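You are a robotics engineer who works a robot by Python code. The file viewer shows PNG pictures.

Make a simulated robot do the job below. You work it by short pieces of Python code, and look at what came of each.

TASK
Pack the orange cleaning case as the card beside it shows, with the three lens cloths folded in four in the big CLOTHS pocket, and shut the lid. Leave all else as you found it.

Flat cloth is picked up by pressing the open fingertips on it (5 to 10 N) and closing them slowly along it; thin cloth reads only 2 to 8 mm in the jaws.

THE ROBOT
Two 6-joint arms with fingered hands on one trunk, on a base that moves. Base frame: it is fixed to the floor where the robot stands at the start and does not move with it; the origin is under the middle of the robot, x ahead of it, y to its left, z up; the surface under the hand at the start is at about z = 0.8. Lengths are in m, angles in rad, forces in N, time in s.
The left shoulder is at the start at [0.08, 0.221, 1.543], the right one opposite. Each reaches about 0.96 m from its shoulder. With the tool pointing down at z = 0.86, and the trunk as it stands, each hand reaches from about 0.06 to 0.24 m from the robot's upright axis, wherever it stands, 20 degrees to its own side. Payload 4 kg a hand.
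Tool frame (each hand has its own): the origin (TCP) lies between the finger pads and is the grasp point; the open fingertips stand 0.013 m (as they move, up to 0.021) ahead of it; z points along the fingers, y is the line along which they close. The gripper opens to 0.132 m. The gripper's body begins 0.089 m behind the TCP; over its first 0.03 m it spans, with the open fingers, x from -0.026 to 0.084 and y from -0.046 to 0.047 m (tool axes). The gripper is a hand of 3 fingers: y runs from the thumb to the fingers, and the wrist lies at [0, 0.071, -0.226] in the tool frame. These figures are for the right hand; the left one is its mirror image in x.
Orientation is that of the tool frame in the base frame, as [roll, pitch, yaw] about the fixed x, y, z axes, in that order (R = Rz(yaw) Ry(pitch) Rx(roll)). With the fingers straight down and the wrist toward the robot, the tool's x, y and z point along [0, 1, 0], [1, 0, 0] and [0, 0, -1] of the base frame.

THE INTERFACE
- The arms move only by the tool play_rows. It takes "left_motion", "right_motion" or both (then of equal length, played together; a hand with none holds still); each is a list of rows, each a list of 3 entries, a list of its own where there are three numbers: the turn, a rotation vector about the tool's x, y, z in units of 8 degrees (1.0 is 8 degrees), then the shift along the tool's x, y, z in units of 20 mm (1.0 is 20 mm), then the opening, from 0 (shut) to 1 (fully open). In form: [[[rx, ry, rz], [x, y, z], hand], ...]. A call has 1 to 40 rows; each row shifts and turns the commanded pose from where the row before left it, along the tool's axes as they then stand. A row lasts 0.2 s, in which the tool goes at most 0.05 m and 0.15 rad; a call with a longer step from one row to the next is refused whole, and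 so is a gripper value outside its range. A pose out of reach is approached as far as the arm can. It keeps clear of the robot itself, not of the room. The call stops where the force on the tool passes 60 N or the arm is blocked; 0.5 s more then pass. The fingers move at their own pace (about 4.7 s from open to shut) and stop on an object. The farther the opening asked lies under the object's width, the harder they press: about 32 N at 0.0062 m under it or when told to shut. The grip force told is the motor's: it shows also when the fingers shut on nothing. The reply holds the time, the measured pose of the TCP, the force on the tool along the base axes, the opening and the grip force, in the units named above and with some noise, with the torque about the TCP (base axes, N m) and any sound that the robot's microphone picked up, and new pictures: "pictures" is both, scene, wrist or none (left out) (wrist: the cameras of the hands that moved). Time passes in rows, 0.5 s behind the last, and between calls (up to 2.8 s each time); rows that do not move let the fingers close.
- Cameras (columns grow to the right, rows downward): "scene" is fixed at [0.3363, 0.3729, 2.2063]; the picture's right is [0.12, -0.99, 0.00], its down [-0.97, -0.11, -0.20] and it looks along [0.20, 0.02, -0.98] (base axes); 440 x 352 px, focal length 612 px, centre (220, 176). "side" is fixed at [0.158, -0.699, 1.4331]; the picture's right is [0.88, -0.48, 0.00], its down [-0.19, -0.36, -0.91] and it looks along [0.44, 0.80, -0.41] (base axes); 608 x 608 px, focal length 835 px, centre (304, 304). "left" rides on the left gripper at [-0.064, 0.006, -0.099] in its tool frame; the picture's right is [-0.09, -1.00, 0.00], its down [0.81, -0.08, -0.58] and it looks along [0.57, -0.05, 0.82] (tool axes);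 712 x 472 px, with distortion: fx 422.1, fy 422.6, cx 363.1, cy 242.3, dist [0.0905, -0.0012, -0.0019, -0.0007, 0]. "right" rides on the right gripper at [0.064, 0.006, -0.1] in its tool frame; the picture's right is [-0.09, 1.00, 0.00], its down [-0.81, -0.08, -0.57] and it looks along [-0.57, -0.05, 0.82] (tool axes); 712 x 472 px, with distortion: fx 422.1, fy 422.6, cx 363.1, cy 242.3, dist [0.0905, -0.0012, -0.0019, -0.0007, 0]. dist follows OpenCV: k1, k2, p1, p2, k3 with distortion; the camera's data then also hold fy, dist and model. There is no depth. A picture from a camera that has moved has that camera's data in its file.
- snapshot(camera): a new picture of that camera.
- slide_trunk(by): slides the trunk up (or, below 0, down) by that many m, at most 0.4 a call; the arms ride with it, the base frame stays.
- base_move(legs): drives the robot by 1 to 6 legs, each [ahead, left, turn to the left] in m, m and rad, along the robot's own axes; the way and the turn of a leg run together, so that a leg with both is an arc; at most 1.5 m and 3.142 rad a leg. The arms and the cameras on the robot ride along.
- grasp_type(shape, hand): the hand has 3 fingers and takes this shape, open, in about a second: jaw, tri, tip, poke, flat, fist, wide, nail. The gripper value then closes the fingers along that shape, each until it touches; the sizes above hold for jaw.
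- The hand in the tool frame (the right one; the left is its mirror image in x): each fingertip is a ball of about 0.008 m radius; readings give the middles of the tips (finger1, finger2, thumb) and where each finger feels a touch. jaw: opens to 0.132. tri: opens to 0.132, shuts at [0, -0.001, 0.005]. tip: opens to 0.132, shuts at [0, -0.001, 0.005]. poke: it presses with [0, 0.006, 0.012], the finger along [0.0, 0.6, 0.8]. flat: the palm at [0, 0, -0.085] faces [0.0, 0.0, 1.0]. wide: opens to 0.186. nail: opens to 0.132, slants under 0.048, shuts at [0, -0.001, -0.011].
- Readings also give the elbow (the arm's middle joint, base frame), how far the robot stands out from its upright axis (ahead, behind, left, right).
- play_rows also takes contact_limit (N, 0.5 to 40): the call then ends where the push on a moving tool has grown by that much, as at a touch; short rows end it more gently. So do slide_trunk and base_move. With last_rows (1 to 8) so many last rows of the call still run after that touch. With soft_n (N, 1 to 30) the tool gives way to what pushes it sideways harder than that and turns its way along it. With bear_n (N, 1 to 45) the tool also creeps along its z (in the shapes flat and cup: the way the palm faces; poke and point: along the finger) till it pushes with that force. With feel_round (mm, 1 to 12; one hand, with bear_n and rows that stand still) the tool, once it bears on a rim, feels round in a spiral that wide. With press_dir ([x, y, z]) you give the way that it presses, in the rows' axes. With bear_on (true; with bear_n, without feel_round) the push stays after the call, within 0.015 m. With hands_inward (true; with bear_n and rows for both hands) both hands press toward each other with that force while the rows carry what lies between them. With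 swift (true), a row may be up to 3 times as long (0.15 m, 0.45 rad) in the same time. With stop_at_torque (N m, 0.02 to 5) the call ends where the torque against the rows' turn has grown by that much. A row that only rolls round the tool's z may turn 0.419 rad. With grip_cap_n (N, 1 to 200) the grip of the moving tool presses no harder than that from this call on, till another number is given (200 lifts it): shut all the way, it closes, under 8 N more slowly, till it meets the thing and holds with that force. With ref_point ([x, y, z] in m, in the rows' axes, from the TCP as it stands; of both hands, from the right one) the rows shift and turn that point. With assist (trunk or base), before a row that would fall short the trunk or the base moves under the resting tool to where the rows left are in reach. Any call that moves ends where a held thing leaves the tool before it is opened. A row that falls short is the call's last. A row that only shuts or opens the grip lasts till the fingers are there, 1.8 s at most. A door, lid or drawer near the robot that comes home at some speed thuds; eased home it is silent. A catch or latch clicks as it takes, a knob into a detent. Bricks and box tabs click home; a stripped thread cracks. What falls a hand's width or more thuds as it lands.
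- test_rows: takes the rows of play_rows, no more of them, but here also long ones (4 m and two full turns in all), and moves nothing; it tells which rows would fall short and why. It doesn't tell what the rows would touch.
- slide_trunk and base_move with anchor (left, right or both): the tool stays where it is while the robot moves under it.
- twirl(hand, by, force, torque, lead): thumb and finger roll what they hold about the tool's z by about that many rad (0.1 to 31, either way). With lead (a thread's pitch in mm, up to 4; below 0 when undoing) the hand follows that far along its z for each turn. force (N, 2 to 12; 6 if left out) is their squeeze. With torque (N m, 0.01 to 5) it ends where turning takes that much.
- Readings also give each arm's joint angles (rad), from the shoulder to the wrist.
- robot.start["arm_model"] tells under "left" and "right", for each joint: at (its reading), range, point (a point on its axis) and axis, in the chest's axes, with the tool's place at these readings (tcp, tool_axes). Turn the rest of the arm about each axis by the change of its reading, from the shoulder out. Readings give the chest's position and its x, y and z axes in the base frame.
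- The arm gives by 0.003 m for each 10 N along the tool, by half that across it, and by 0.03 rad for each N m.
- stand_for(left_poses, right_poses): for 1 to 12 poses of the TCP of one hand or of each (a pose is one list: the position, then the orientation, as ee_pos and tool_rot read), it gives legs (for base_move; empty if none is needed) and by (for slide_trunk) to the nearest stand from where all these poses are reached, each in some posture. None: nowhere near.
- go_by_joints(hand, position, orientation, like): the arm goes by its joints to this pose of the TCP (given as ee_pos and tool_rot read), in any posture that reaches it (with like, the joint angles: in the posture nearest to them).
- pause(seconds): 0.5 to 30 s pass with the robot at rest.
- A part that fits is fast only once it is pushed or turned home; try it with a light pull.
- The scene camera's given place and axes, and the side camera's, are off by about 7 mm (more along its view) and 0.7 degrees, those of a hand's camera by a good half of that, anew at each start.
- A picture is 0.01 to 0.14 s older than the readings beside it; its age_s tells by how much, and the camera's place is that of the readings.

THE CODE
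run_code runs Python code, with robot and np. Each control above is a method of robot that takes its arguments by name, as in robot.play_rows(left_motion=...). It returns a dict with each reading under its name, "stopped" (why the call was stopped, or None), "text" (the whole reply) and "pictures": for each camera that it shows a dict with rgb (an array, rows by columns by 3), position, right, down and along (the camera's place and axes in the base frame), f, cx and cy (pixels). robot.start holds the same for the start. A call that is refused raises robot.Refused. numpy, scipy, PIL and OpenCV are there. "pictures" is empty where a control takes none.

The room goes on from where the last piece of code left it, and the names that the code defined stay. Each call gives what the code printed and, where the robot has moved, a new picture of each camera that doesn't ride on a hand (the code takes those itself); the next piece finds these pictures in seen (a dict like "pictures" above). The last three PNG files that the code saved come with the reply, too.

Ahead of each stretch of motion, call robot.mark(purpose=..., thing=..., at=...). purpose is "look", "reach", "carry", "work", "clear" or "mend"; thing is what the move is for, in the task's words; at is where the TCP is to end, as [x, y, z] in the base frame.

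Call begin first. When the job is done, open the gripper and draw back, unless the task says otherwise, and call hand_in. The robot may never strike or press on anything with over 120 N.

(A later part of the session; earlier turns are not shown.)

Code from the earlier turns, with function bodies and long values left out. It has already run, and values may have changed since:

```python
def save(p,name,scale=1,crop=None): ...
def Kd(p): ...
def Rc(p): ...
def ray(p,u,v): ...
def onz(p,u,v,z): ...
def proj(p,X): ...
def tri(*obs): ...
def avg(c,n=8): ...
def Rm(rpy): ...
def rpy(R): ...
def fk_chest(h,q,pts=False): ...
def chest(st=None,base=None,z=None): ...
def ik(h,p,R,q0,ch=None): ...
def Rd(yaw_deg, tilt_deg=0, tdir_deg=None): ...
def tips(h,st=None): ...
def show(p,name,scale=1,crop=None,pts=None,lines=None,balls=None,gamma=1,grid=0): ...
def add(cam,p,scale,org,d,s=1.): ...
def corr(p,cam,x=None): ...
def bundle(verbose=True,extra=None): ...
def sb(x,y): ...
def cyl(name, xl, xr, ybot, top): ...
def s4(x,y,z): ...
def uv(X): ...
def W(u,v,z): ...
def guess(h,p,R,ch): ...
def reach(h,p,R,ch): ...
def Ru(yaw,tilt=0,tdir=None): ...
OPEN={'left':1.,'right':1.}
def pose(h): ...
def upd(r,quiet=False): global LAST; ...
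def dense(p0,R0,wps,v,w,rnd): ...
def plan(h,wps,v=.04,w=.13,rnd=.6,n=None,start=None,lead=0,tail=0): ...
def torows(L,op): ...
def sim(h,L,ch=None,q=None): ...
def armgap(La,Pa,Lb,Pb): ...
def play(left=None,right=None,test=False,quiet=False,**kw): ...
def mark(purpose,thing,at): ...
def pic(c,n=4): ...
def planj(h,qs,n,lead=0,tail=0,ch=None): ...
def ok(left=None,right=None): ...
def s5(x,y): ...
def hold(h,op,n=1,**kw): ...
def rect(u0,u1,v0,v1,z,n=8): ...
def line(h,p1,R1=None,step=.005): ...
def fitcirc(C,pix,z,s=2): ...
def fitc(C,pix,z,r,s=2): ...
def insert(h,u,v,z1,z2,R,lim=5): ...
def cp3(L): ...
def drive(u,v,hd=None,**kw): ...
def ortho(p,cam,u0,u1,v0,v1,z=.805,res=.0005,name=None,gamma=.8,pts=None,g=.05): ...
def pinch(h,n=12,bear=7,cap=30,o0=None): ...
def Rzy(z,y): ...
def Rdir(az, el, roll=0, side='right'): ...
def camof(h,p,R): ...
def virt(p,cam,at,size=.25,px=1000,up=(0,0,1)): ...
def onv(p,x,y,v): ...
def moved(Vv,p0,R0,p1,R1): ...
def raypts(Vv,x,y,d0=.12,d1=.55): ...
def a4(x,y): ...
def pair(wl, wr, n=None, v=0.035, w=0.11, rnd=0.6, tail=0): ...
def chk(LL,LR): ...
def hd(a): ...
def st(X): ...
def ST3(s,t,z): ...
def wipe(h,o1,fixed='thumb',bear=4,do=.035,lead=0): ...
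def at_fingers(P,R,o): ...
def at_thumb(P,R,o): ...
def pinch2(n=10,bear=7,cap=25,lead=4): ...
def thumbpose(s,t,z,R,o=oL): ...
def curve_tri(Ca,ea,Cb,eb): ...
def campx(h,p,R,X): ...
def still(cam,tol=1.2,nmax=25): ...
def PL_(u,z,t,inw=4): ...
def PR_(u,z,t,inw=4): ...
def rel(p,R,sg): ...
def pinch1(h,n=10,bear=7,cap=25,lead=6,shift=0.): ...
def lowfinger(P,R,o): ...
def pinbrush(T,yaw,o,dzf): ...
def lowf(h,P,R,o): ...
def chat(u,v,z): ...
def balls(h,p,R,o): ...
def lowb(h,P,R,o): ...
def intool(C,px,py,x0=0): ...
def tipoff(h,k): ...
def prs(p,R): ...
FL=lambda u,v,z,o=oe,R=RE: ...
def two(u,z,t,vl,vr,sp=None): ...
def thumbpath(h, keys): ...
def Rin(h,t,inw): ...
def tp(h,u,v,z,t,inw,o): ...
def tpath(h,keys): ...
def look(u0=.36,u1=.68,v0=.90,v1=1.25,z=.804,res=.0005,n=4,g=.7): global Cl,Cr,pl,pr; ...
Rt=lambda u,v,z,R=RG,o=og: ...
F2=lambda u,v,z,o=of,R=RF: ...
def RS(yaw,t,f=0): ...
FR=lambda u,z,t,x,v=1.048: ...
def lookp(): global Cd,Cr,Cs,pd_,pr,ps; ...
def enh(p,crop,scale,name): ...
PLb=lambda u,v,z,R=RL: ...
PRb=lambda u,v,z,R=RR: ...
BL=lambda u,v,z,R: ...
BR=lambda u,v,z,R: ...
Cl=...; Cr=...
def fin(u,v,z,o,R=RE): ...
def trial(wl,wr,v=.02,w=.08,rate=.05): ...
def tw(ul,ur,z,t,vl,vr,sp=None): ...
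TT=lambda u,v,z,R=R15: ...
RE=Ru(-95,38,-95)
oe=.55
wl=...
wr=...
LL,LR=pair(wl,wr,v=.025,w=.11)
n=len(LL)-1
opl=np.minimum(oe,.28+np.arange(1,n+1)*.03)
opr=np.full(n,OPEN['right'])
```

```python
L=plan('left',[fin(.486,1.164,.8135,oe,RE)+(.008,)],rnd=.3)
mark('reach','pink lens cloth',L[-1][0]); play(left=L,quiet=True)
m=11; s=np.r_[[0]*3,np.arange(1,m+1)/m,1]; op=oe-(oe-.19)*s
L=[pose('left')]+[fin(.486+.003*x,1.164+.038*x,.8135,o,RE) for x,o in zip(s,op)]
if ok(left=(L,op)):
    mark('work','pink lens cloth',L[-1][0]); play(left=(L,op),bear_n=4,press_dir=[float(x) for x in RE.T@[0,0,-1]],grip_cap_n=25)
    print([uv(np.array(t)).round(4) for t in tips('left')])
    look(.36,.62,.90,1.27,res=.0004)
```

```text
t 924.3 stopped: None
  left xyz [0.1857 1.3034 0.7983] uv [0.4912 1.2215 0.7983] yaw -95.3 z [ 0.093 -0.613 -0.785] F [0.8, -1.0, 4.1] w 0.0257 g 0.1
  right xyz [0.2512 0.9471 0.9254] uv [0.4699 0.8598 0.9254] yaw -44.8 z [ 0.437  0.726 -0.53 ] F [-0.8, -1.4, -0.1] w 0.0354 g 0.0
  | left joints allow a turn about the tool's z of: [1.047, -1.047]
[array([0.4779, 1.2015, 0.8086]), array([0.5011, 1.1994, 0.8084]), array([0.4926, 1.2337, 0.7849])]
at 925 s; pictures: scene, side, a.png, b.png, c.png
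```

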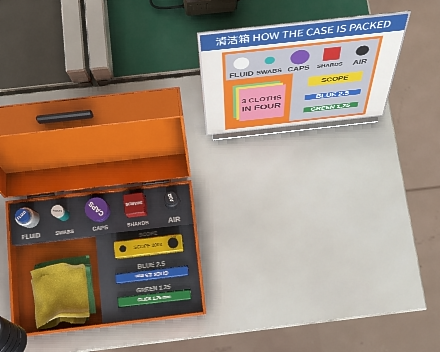

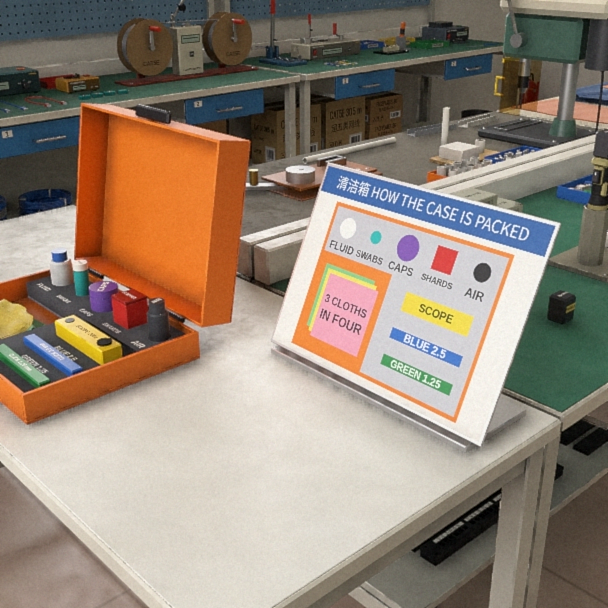

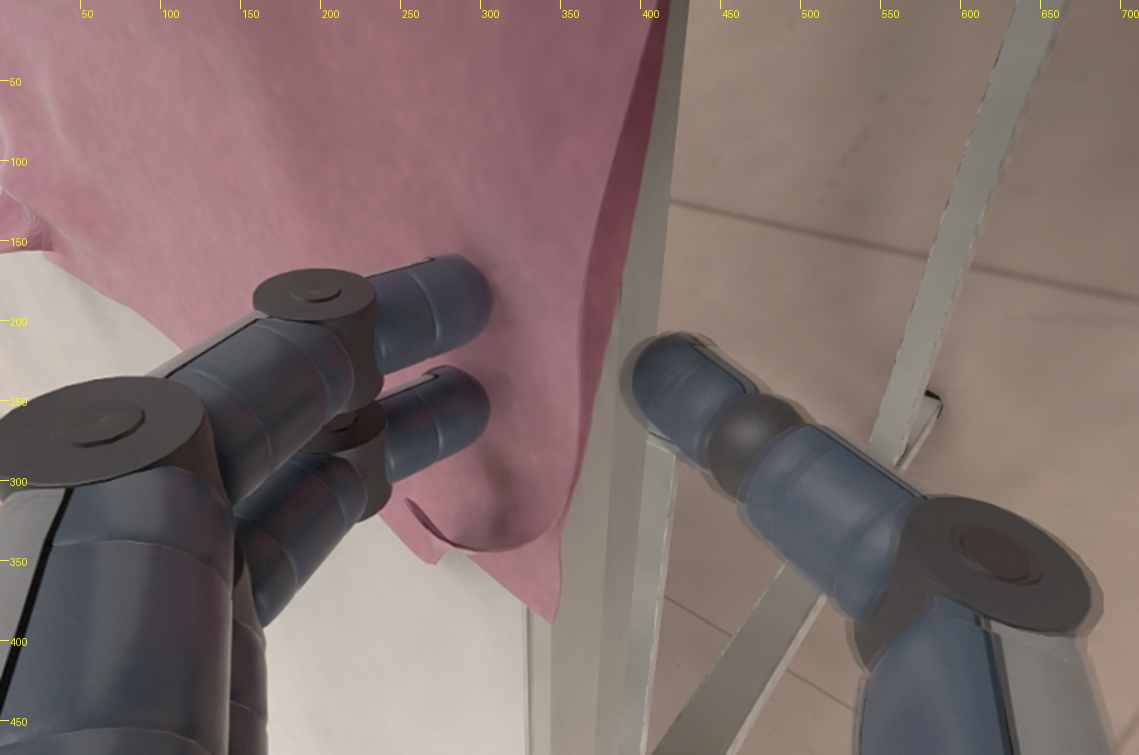

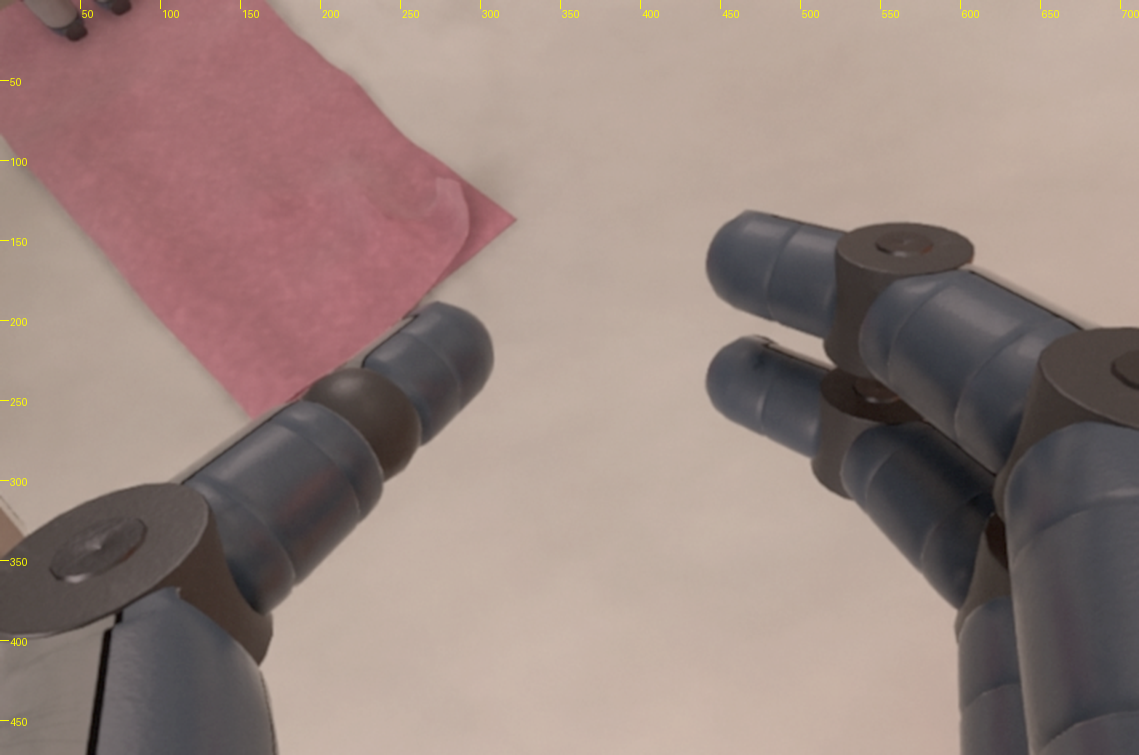

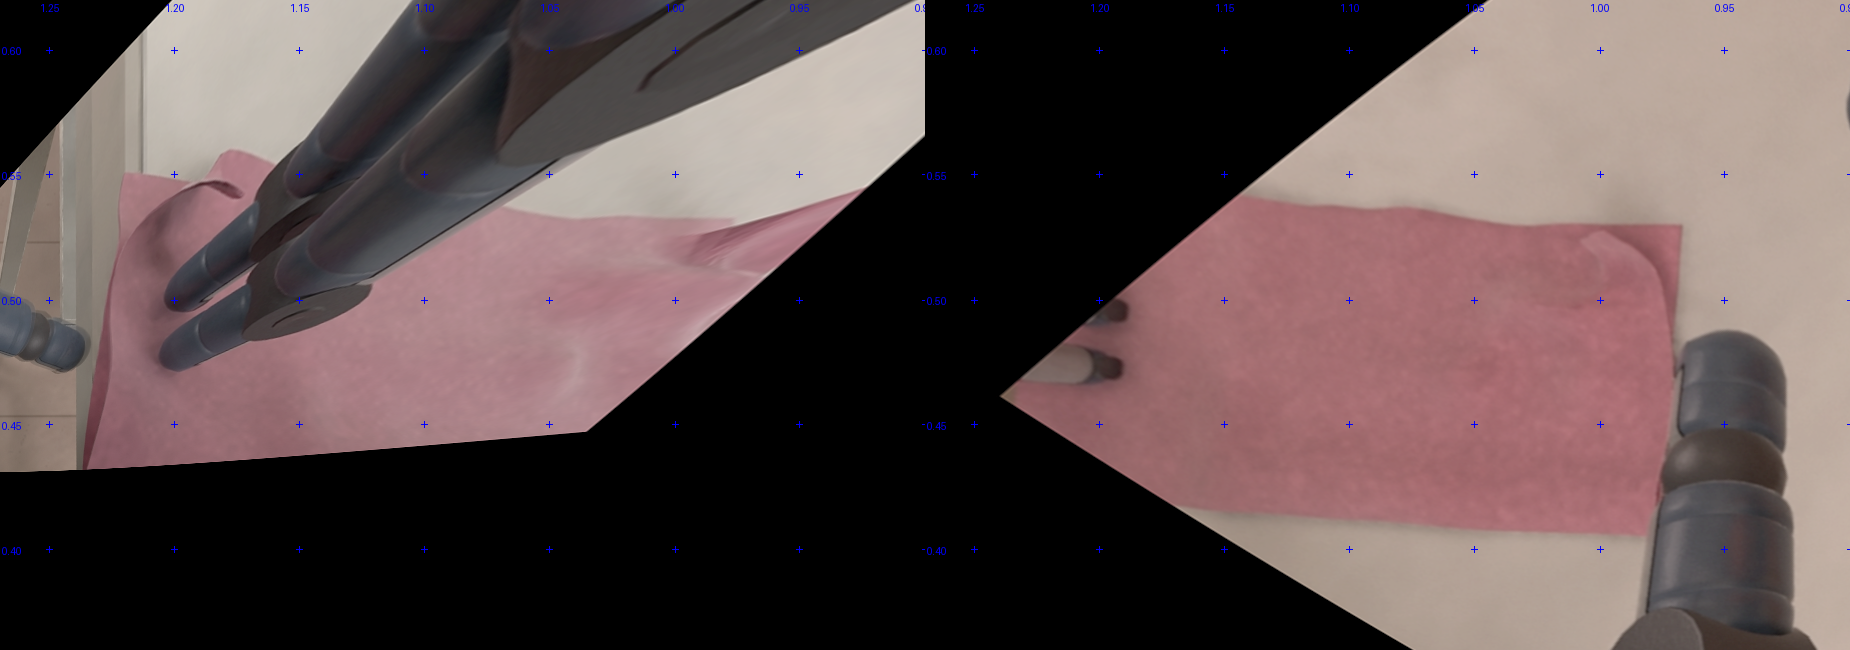

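```python
keys=np.array([[0,1.2005,.8086,.19],[3,1.2035,.8098,.13],[8,1.2085,.8148,0],[10,1.2085,.815,0]])
rows=np.arange(1,11); X=np.stack([np.interp(rows,keys[:,0],keys[:,k]) for k in range(1,4)],1); op=X[:,2]
L=[pose('left')]+[fin(.4895,v,z,o,RE) for v,z,o in X]
if ok(left=(L,op)):
    mark('reach','pink lens cloth',L[-1][0]); play(left=(L,op),grip_cap_n=25)
    print([uv(np.array(t)).round(4) for t in tips('left')])
    look(.36,.62,.90,1.27,res=.0004)
```

```text
t 926.9 stopped: None
  left xyz [0.1854 1.2999 0.8122] uv [0.4901 1.2182 0.8122] yaw -94.7 z [ 0.099 -0.606 -0.789] F [0.9, 1.0, -1.6] w 0.0097 g 25.5
  right xyz [0.2515 0.9474 0.9254] uv [0.4702 0.8601 0.9254] yaw -44.8 z [ 0.438  0.725 -0.531] F [-0.5, -1.4, -0.5] w 0.0354 g 0.0
  | left joints allow a turn about the tool's z of: [1.047, -1.222]
[array([0.4775, 1.2114, 0.8151]), array([0.5011, 1.2087, 0.8156]), array([0.4904, 1.2213, 0.8129])]
at 927 s; pictures: scene, side, a.png, b.png, c.png
```

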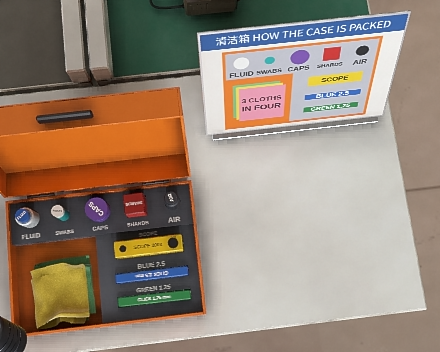

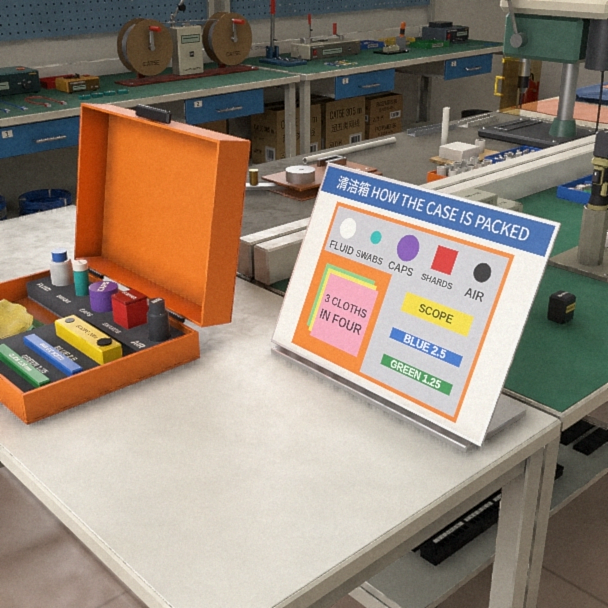

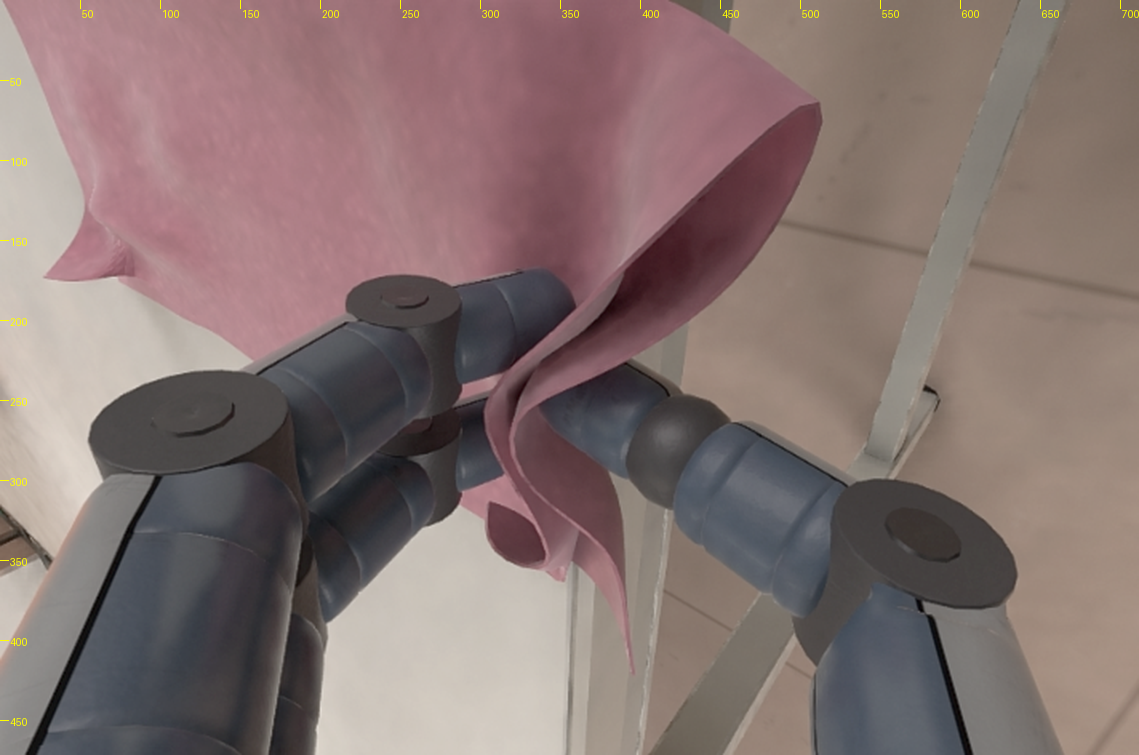

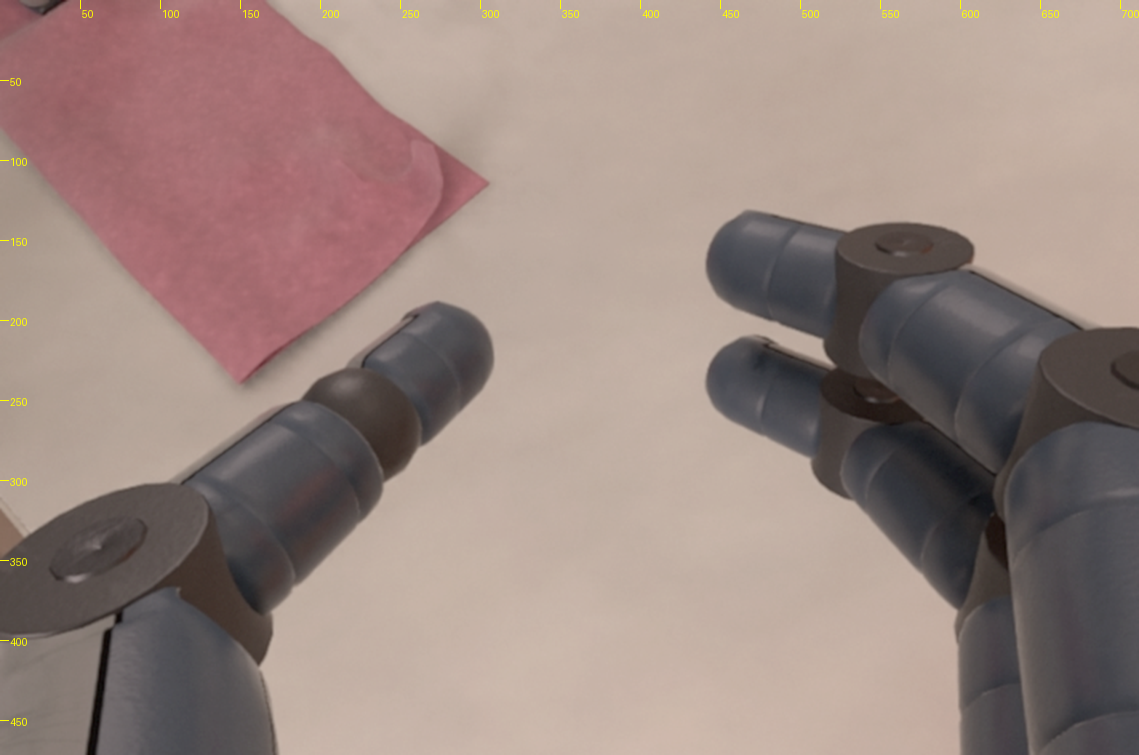

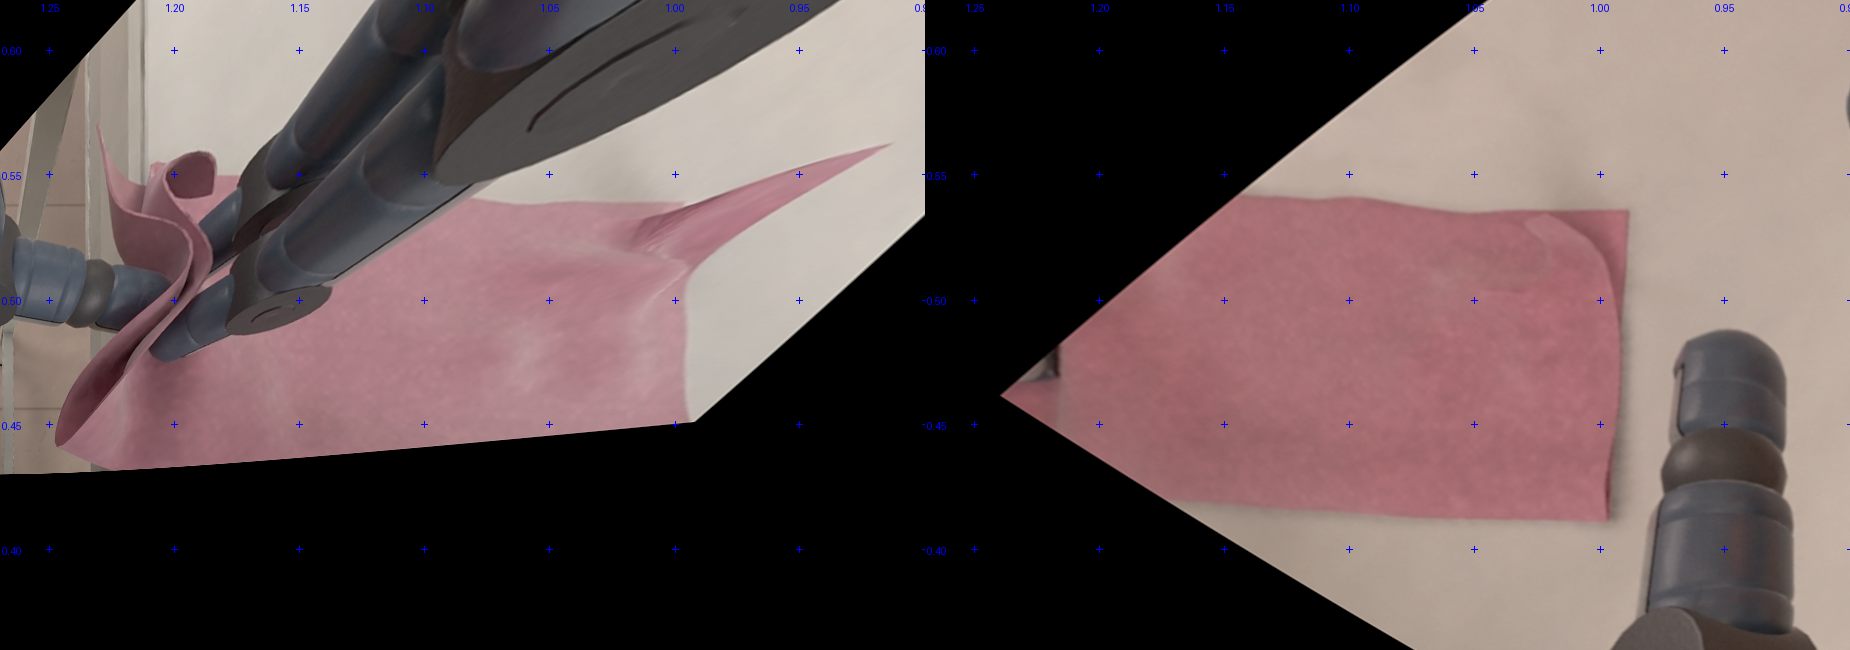

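```python
v0,v1,u0,u1=1.218,1.024,.490,.476
K=[(.09,.838,37,0),(.29,.874,30,0),(.53,.900,21,2),(.73,.886,12,4),(.87,.860,2,6)]
wp=[(W(u0+(u1-u0)*s,v0+(v1-v0)*s,z),RS(-94,t,f)) for s,z,t,f in K]
L=plan('left',wp,v=.014,w=.06,rnd=.6); print(len(L))
Lall=plan('left',wp+[(W(u1,v1,.8275),RS(-94,-12,6))],v=.014,w=.06,rnd=.6)
chk(Lall,[pose('right')]*len(Lall)); print(ok(left=(Lall,0.)))
if ok(left=(L,0.)):
    mark('work','pink lens cloth',L[-1][0]); play(left=(L,0.))
    still('left'); look(.36,.62,.90,1.22,res=.0004)
```

```text
20
left rows 23 maxerr 0.0032 minmargin 0.18 at 22 min elbow 0.21 q [-0.79  0.71  0.    0.21 -0.69 -1.56 -0.56]
right rows 23 maxerr 0.0000 minmargin 0.09 at 0 min elbow 1.38 q [ 0.49 -0.02  0.    1.38  1.02 -1.92 -0.04]
armgap 0.117 tcp dist 0.191..0.376
True
t 931.9 stopped: None
  left xyz [0.2126 1.1331 0.859 ] uv [0.4767 1.0497 0.859 ] yaw -94.6 z [ 0.109 -0.014 -0.994] F [0.3, 0.8, -0.5] w 0.0095 g 24.7
  right xyz [0.2516 0.9468 0.9252] uv [0.4702 0.8595 0.9252] yaw -44.8 z [ 0.437  0.726 -0.53 ] F [-0.8, -1.6, -0.4] w 0.0354 g 0.0
  | left joints allow a turn about the tool's z of: [1.92, -4.014]
left still after 24 67.0
at 935 s; pictures: scene, side, a.png, b.png, c.png
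```

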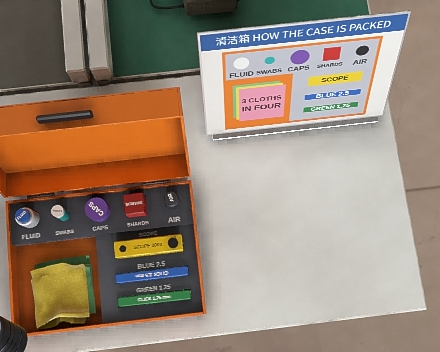

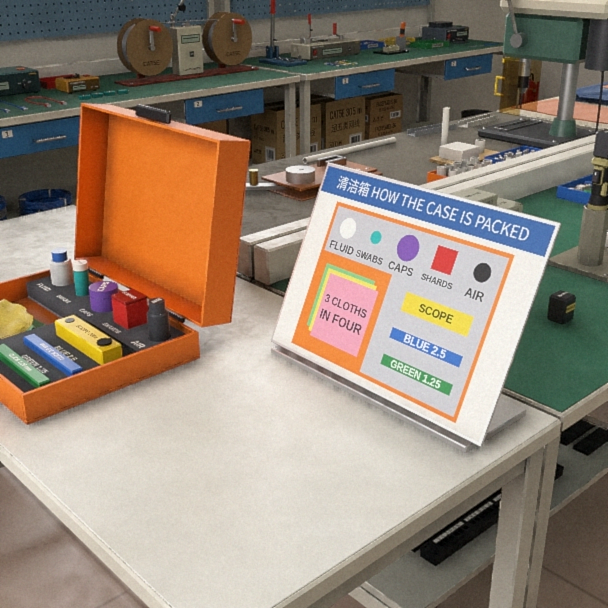

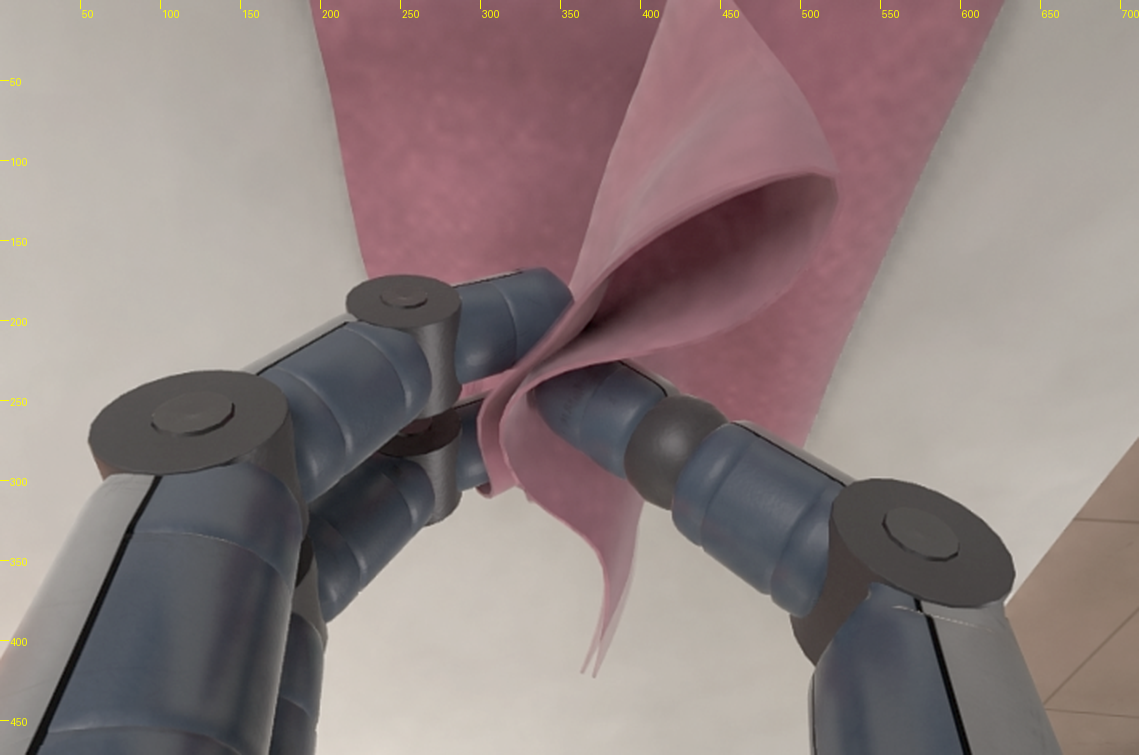

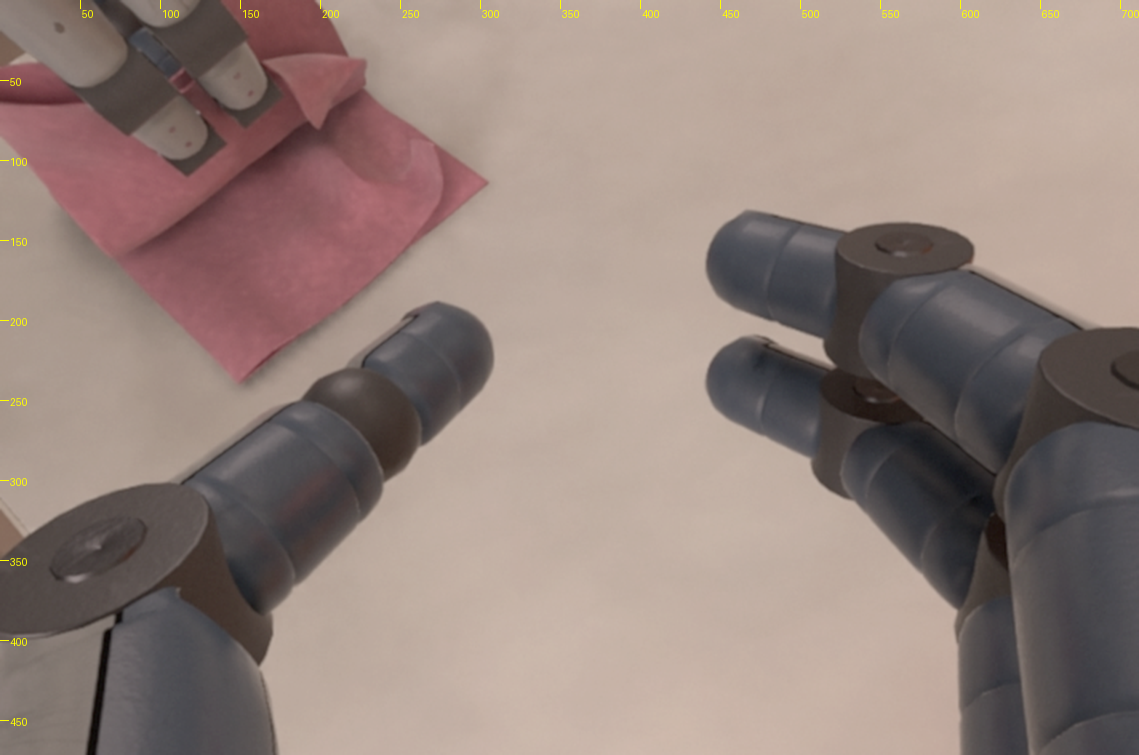

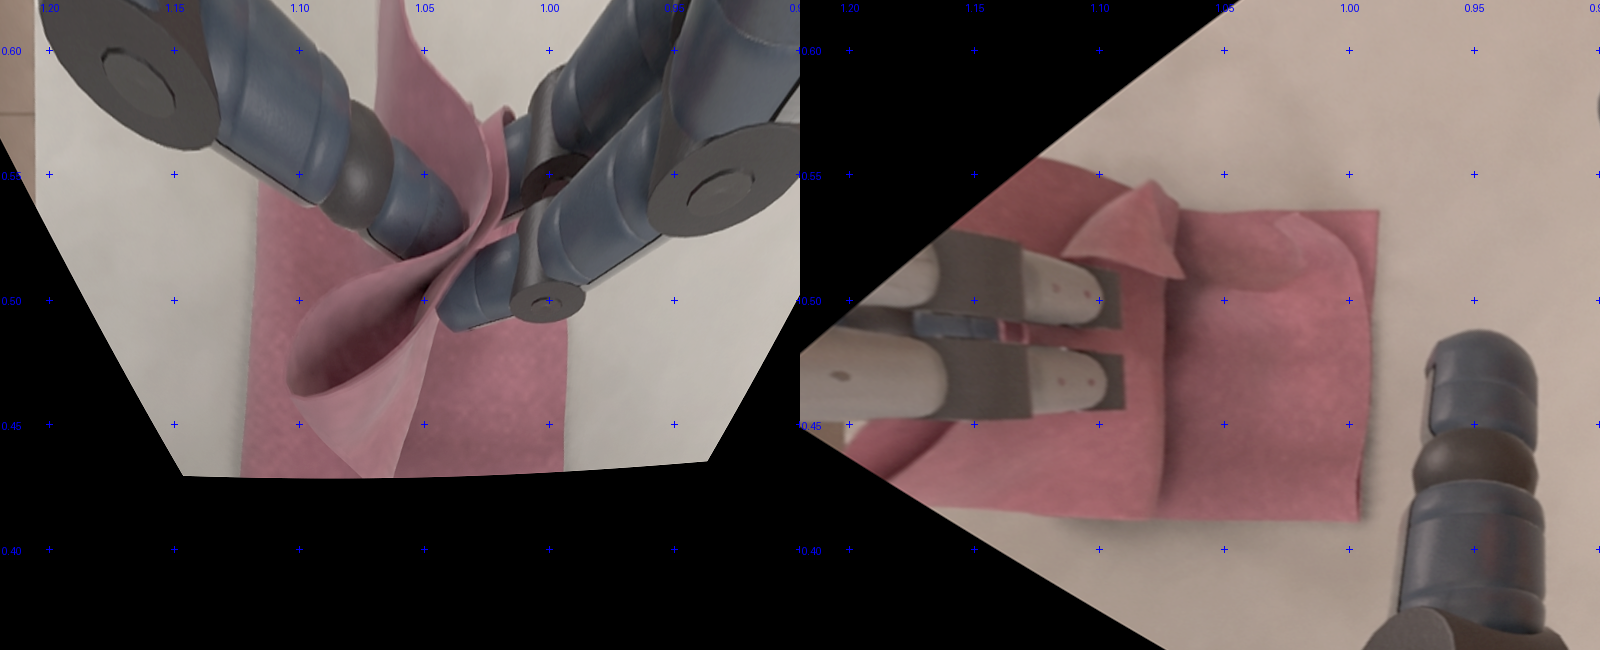

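```python
Rf=RS(-94,-11,7)
L=plan('left',[(W(.476,1.034,.842),RS(-94,-5,7)),(W(.476,1.024,.8275),Rf,.007)],v=.010,w=.05,rnd=.5); n0=len(L)-1
ops=np.r_[np.linspace(.05,.33,8)[1:],.33]
T=L[-1][0]+Rf@np.array([0,-.009,.004])
L=L+[(at_thumb(T+[0,0,.0012*(i+1)],Rf,max(0,o-.06)),Rf) for i,o in enumerate(ops)]; op=np.r_[[0.]*n0,ops]
for i in range(n0-1,len(op)): print(balls('left',*L[i+1],op[i]))
chk(L,[pose('right')]*len(L))
if ok(left=(L,op)):
    mark('work','pink lens cloth',L[n0][0]); play(left=(L,op))
    print([uv(np.array(t)).round(4) for t in tips('left')])
    still('left',nmax=8); look(.36,.62,.90,1.22,res=.0004)
```

```text
[array([0.488, 1.016, 0.823]), array([0.464, 1.018, 0.82 ]), array([0.477, 1.034, 0.825])]
[array([0.488, 1.008, 0.822]), array([0.464, 1.01 , 0.819]), array([0.477, 1.037, 0.827])]
[array([0.487, 1.003, 0.822]), array([0.464, 1.005, 0.82 ]), array([0.477, 1.037, 0.828])]
[array([0.487, 0.998, 0.823]), array([0.463, 1.   , 0.82 ]), array([0.477, 1.037, 0.83 ])]
[array([0.487, 0.993, 0.823]), array([0.463, 0.995, 0.82 ]), array([0.477, 1.037, 0.831])]
[array([0.486, 0.988, 0.823]), array([0.463, 0.99 , 0.82 ]), array([0.477, 1.037, 0.832])]
[array([0.486, 0.982, 0.823]), array([0.462, 0.984, 0.82 ]), array([0.477, 1.037, 0.833])]
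[array([0.486, 0.977, 0.823]), array([0.462, 0.979, 0.821]), array([0.477, 1.037, 0.834])]
[array([0.486, 0.977, 0.825]), array([0.462, 0.979, 0.822]), array([0.477, 1.037, 0.836])]
left rows 15 maxerr 0.0032 minmargin 0.18 at 15 min elbow 0.21 q [-0.81  0.72  0.    0.21 -0.68 -1.57 -0.55]
right rows 15 maxerr 0.0000 minmargin 0.09 at 0 min elbow 1.38 q [ 0.49 -0.02  0.    1.38  1.02 -1.92 -0.04]
armgap 0.114 tcp dist 0.173..0.202
left hand would fall short: row 14 (row 14: the arm is stretched; short by 0.004 m and 0.0 rad; the last pose is in reach with the trunk moved by -0.1 m; with assist the robot looks for a place from which the rows are in reach)
left fingertips at the last pose, as now bent (base frame): [[0.211, 1.082, 0.828], [0.234, 1.086, 0.831], [0.22, 1.092, 0.836]]
at 938 s; pictures: scene, side
```

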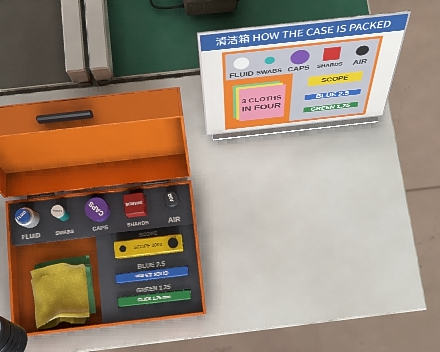

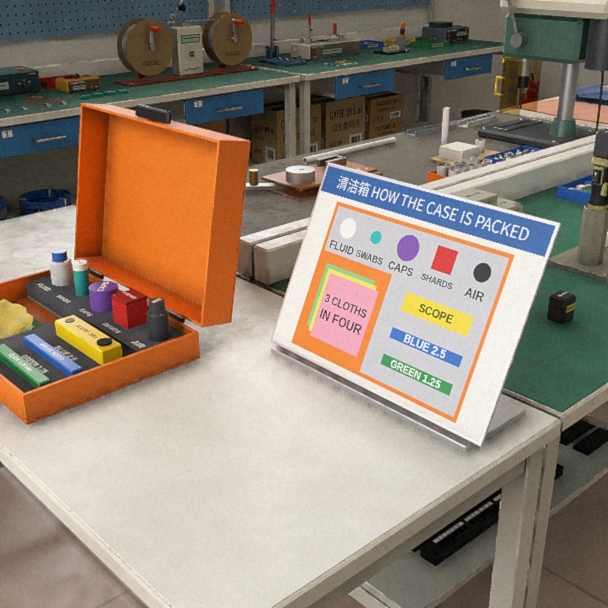

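```python
Rf=RS(-94,-9,7)
L=plan('left',[(W(.476,1.034,.842),RS(-94,-4,7)),(W(.476,1.024,.8275),Rf,.007)],v=.010,w=.05,rnd=.5); n0=len(L)-1
T=L[-1][0]+Rf@np.array([0,-.009,.004])
L=L+[(at_thumb(T+[0,0,.0004*(i+1)],RS(-94,-9+1.4*(i+1),7),max(0,o-.06)),RS(-94,-9+1.4*(i+1),7)) for i,o in enumerate(ops)]; op=np.r_[[0.]*n0,ops]
for i in range(n0-1,len(op)): print(balls('left',*L[i+1],op[i]))
chk(L,[pose('right')]*len(L))
if ok(left=(L,op)):
    mark('work','pink lens cloth',L[n0][0]); play(left=(L,op))
    print([uv(np.array(t)).round(4) for t in tips('left')])
    still('left',nmax=8); look(.36,.62,.90,1.22,res=.0004)
```

```text
[array([0.488, 1.016, 0.823]), array([0.464, 1.018, 0.82 ]), array([0.477, 1.033, 0.825])]
[array([0.488, 1.008, 0.823]), array([0.464, 1.01 , 0.82 ]), array([0.477, 1.037, 0.826])]
[array([0.487, 1.003, 0.823]), array([0.463, 1.005, 0.82 ]), array([0.477, 1.037, 0.826])]
[array([0.487, 0.997, 0.824]), array([0.463, 0.999, 0.821]), array([0.477, 1.037, 0.827])]
[array([0.486, 0.992, 0.825]), array([0.463, 0.994, 0.822]), array([0.477, 1.037, 0.827])]
[array([0.486, 0.987, 0.826]), array([0.462, 0.988, 0.823]), array([0.477, 1.037, 0.827])]
[array([0.486, 0.981, 0.827]), array([0.462, 0.983, 0.824]), array([0.477, 1.037, 0.827])]
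[array([0.485, 0.976, 0.829]), array([0.461, 0.978, 0.826]), array([0.477, 1.037, 0.828])]
[array([0.485, 0.976, 0.831]), array([0.461, 0.978, 0.828]), array([0.477, 1.037, 0.828])]
left rows 15 maxerr 0.0000 minmargin 0.30 at 0 min elbow 0.49 q [-0.74  0.42  0.    0.83 -0.57 -1.62 -0.77]
right rows 15 maxerr 0.0000 minmargin 0.09 at 0 min elbow 1.38 q [ 0.49 -0.02  0.    1.38  1.02 -1.92 -0.04]
armgap 0.125 tcp dist 0.174..0.202
t 944.7 stopped: None
  left xyz [0.2216 1.0913 0.8335] uv [0.4755 1.0069 0.8335] yaw -93.8 z [ 0.125 -0.017 -0.992] F [0.1, 0.6, -0.5] w 0.0412 g 0.2
  right xyz [0.2518 0.9465 0.9251] uv [0.4703 0.8591 0.9251] yaw -44.8 z [ 0.437  0.727 -0.53 ] F [-0.7, -1.3, -0.4] w 0.0354 g 0.0
  | left joints allow a turn about the tool's z of: [2.094, -4.014]
[array([0.4617, 0.9774, 0.8268]), array([0.4857, 0.9755, 0.8302]), array([0.4783, 1.0365, 0.8272])]
left still after 2 2.9
at 945 s; pictures: scene, side, a.png, b.png, c.png
```

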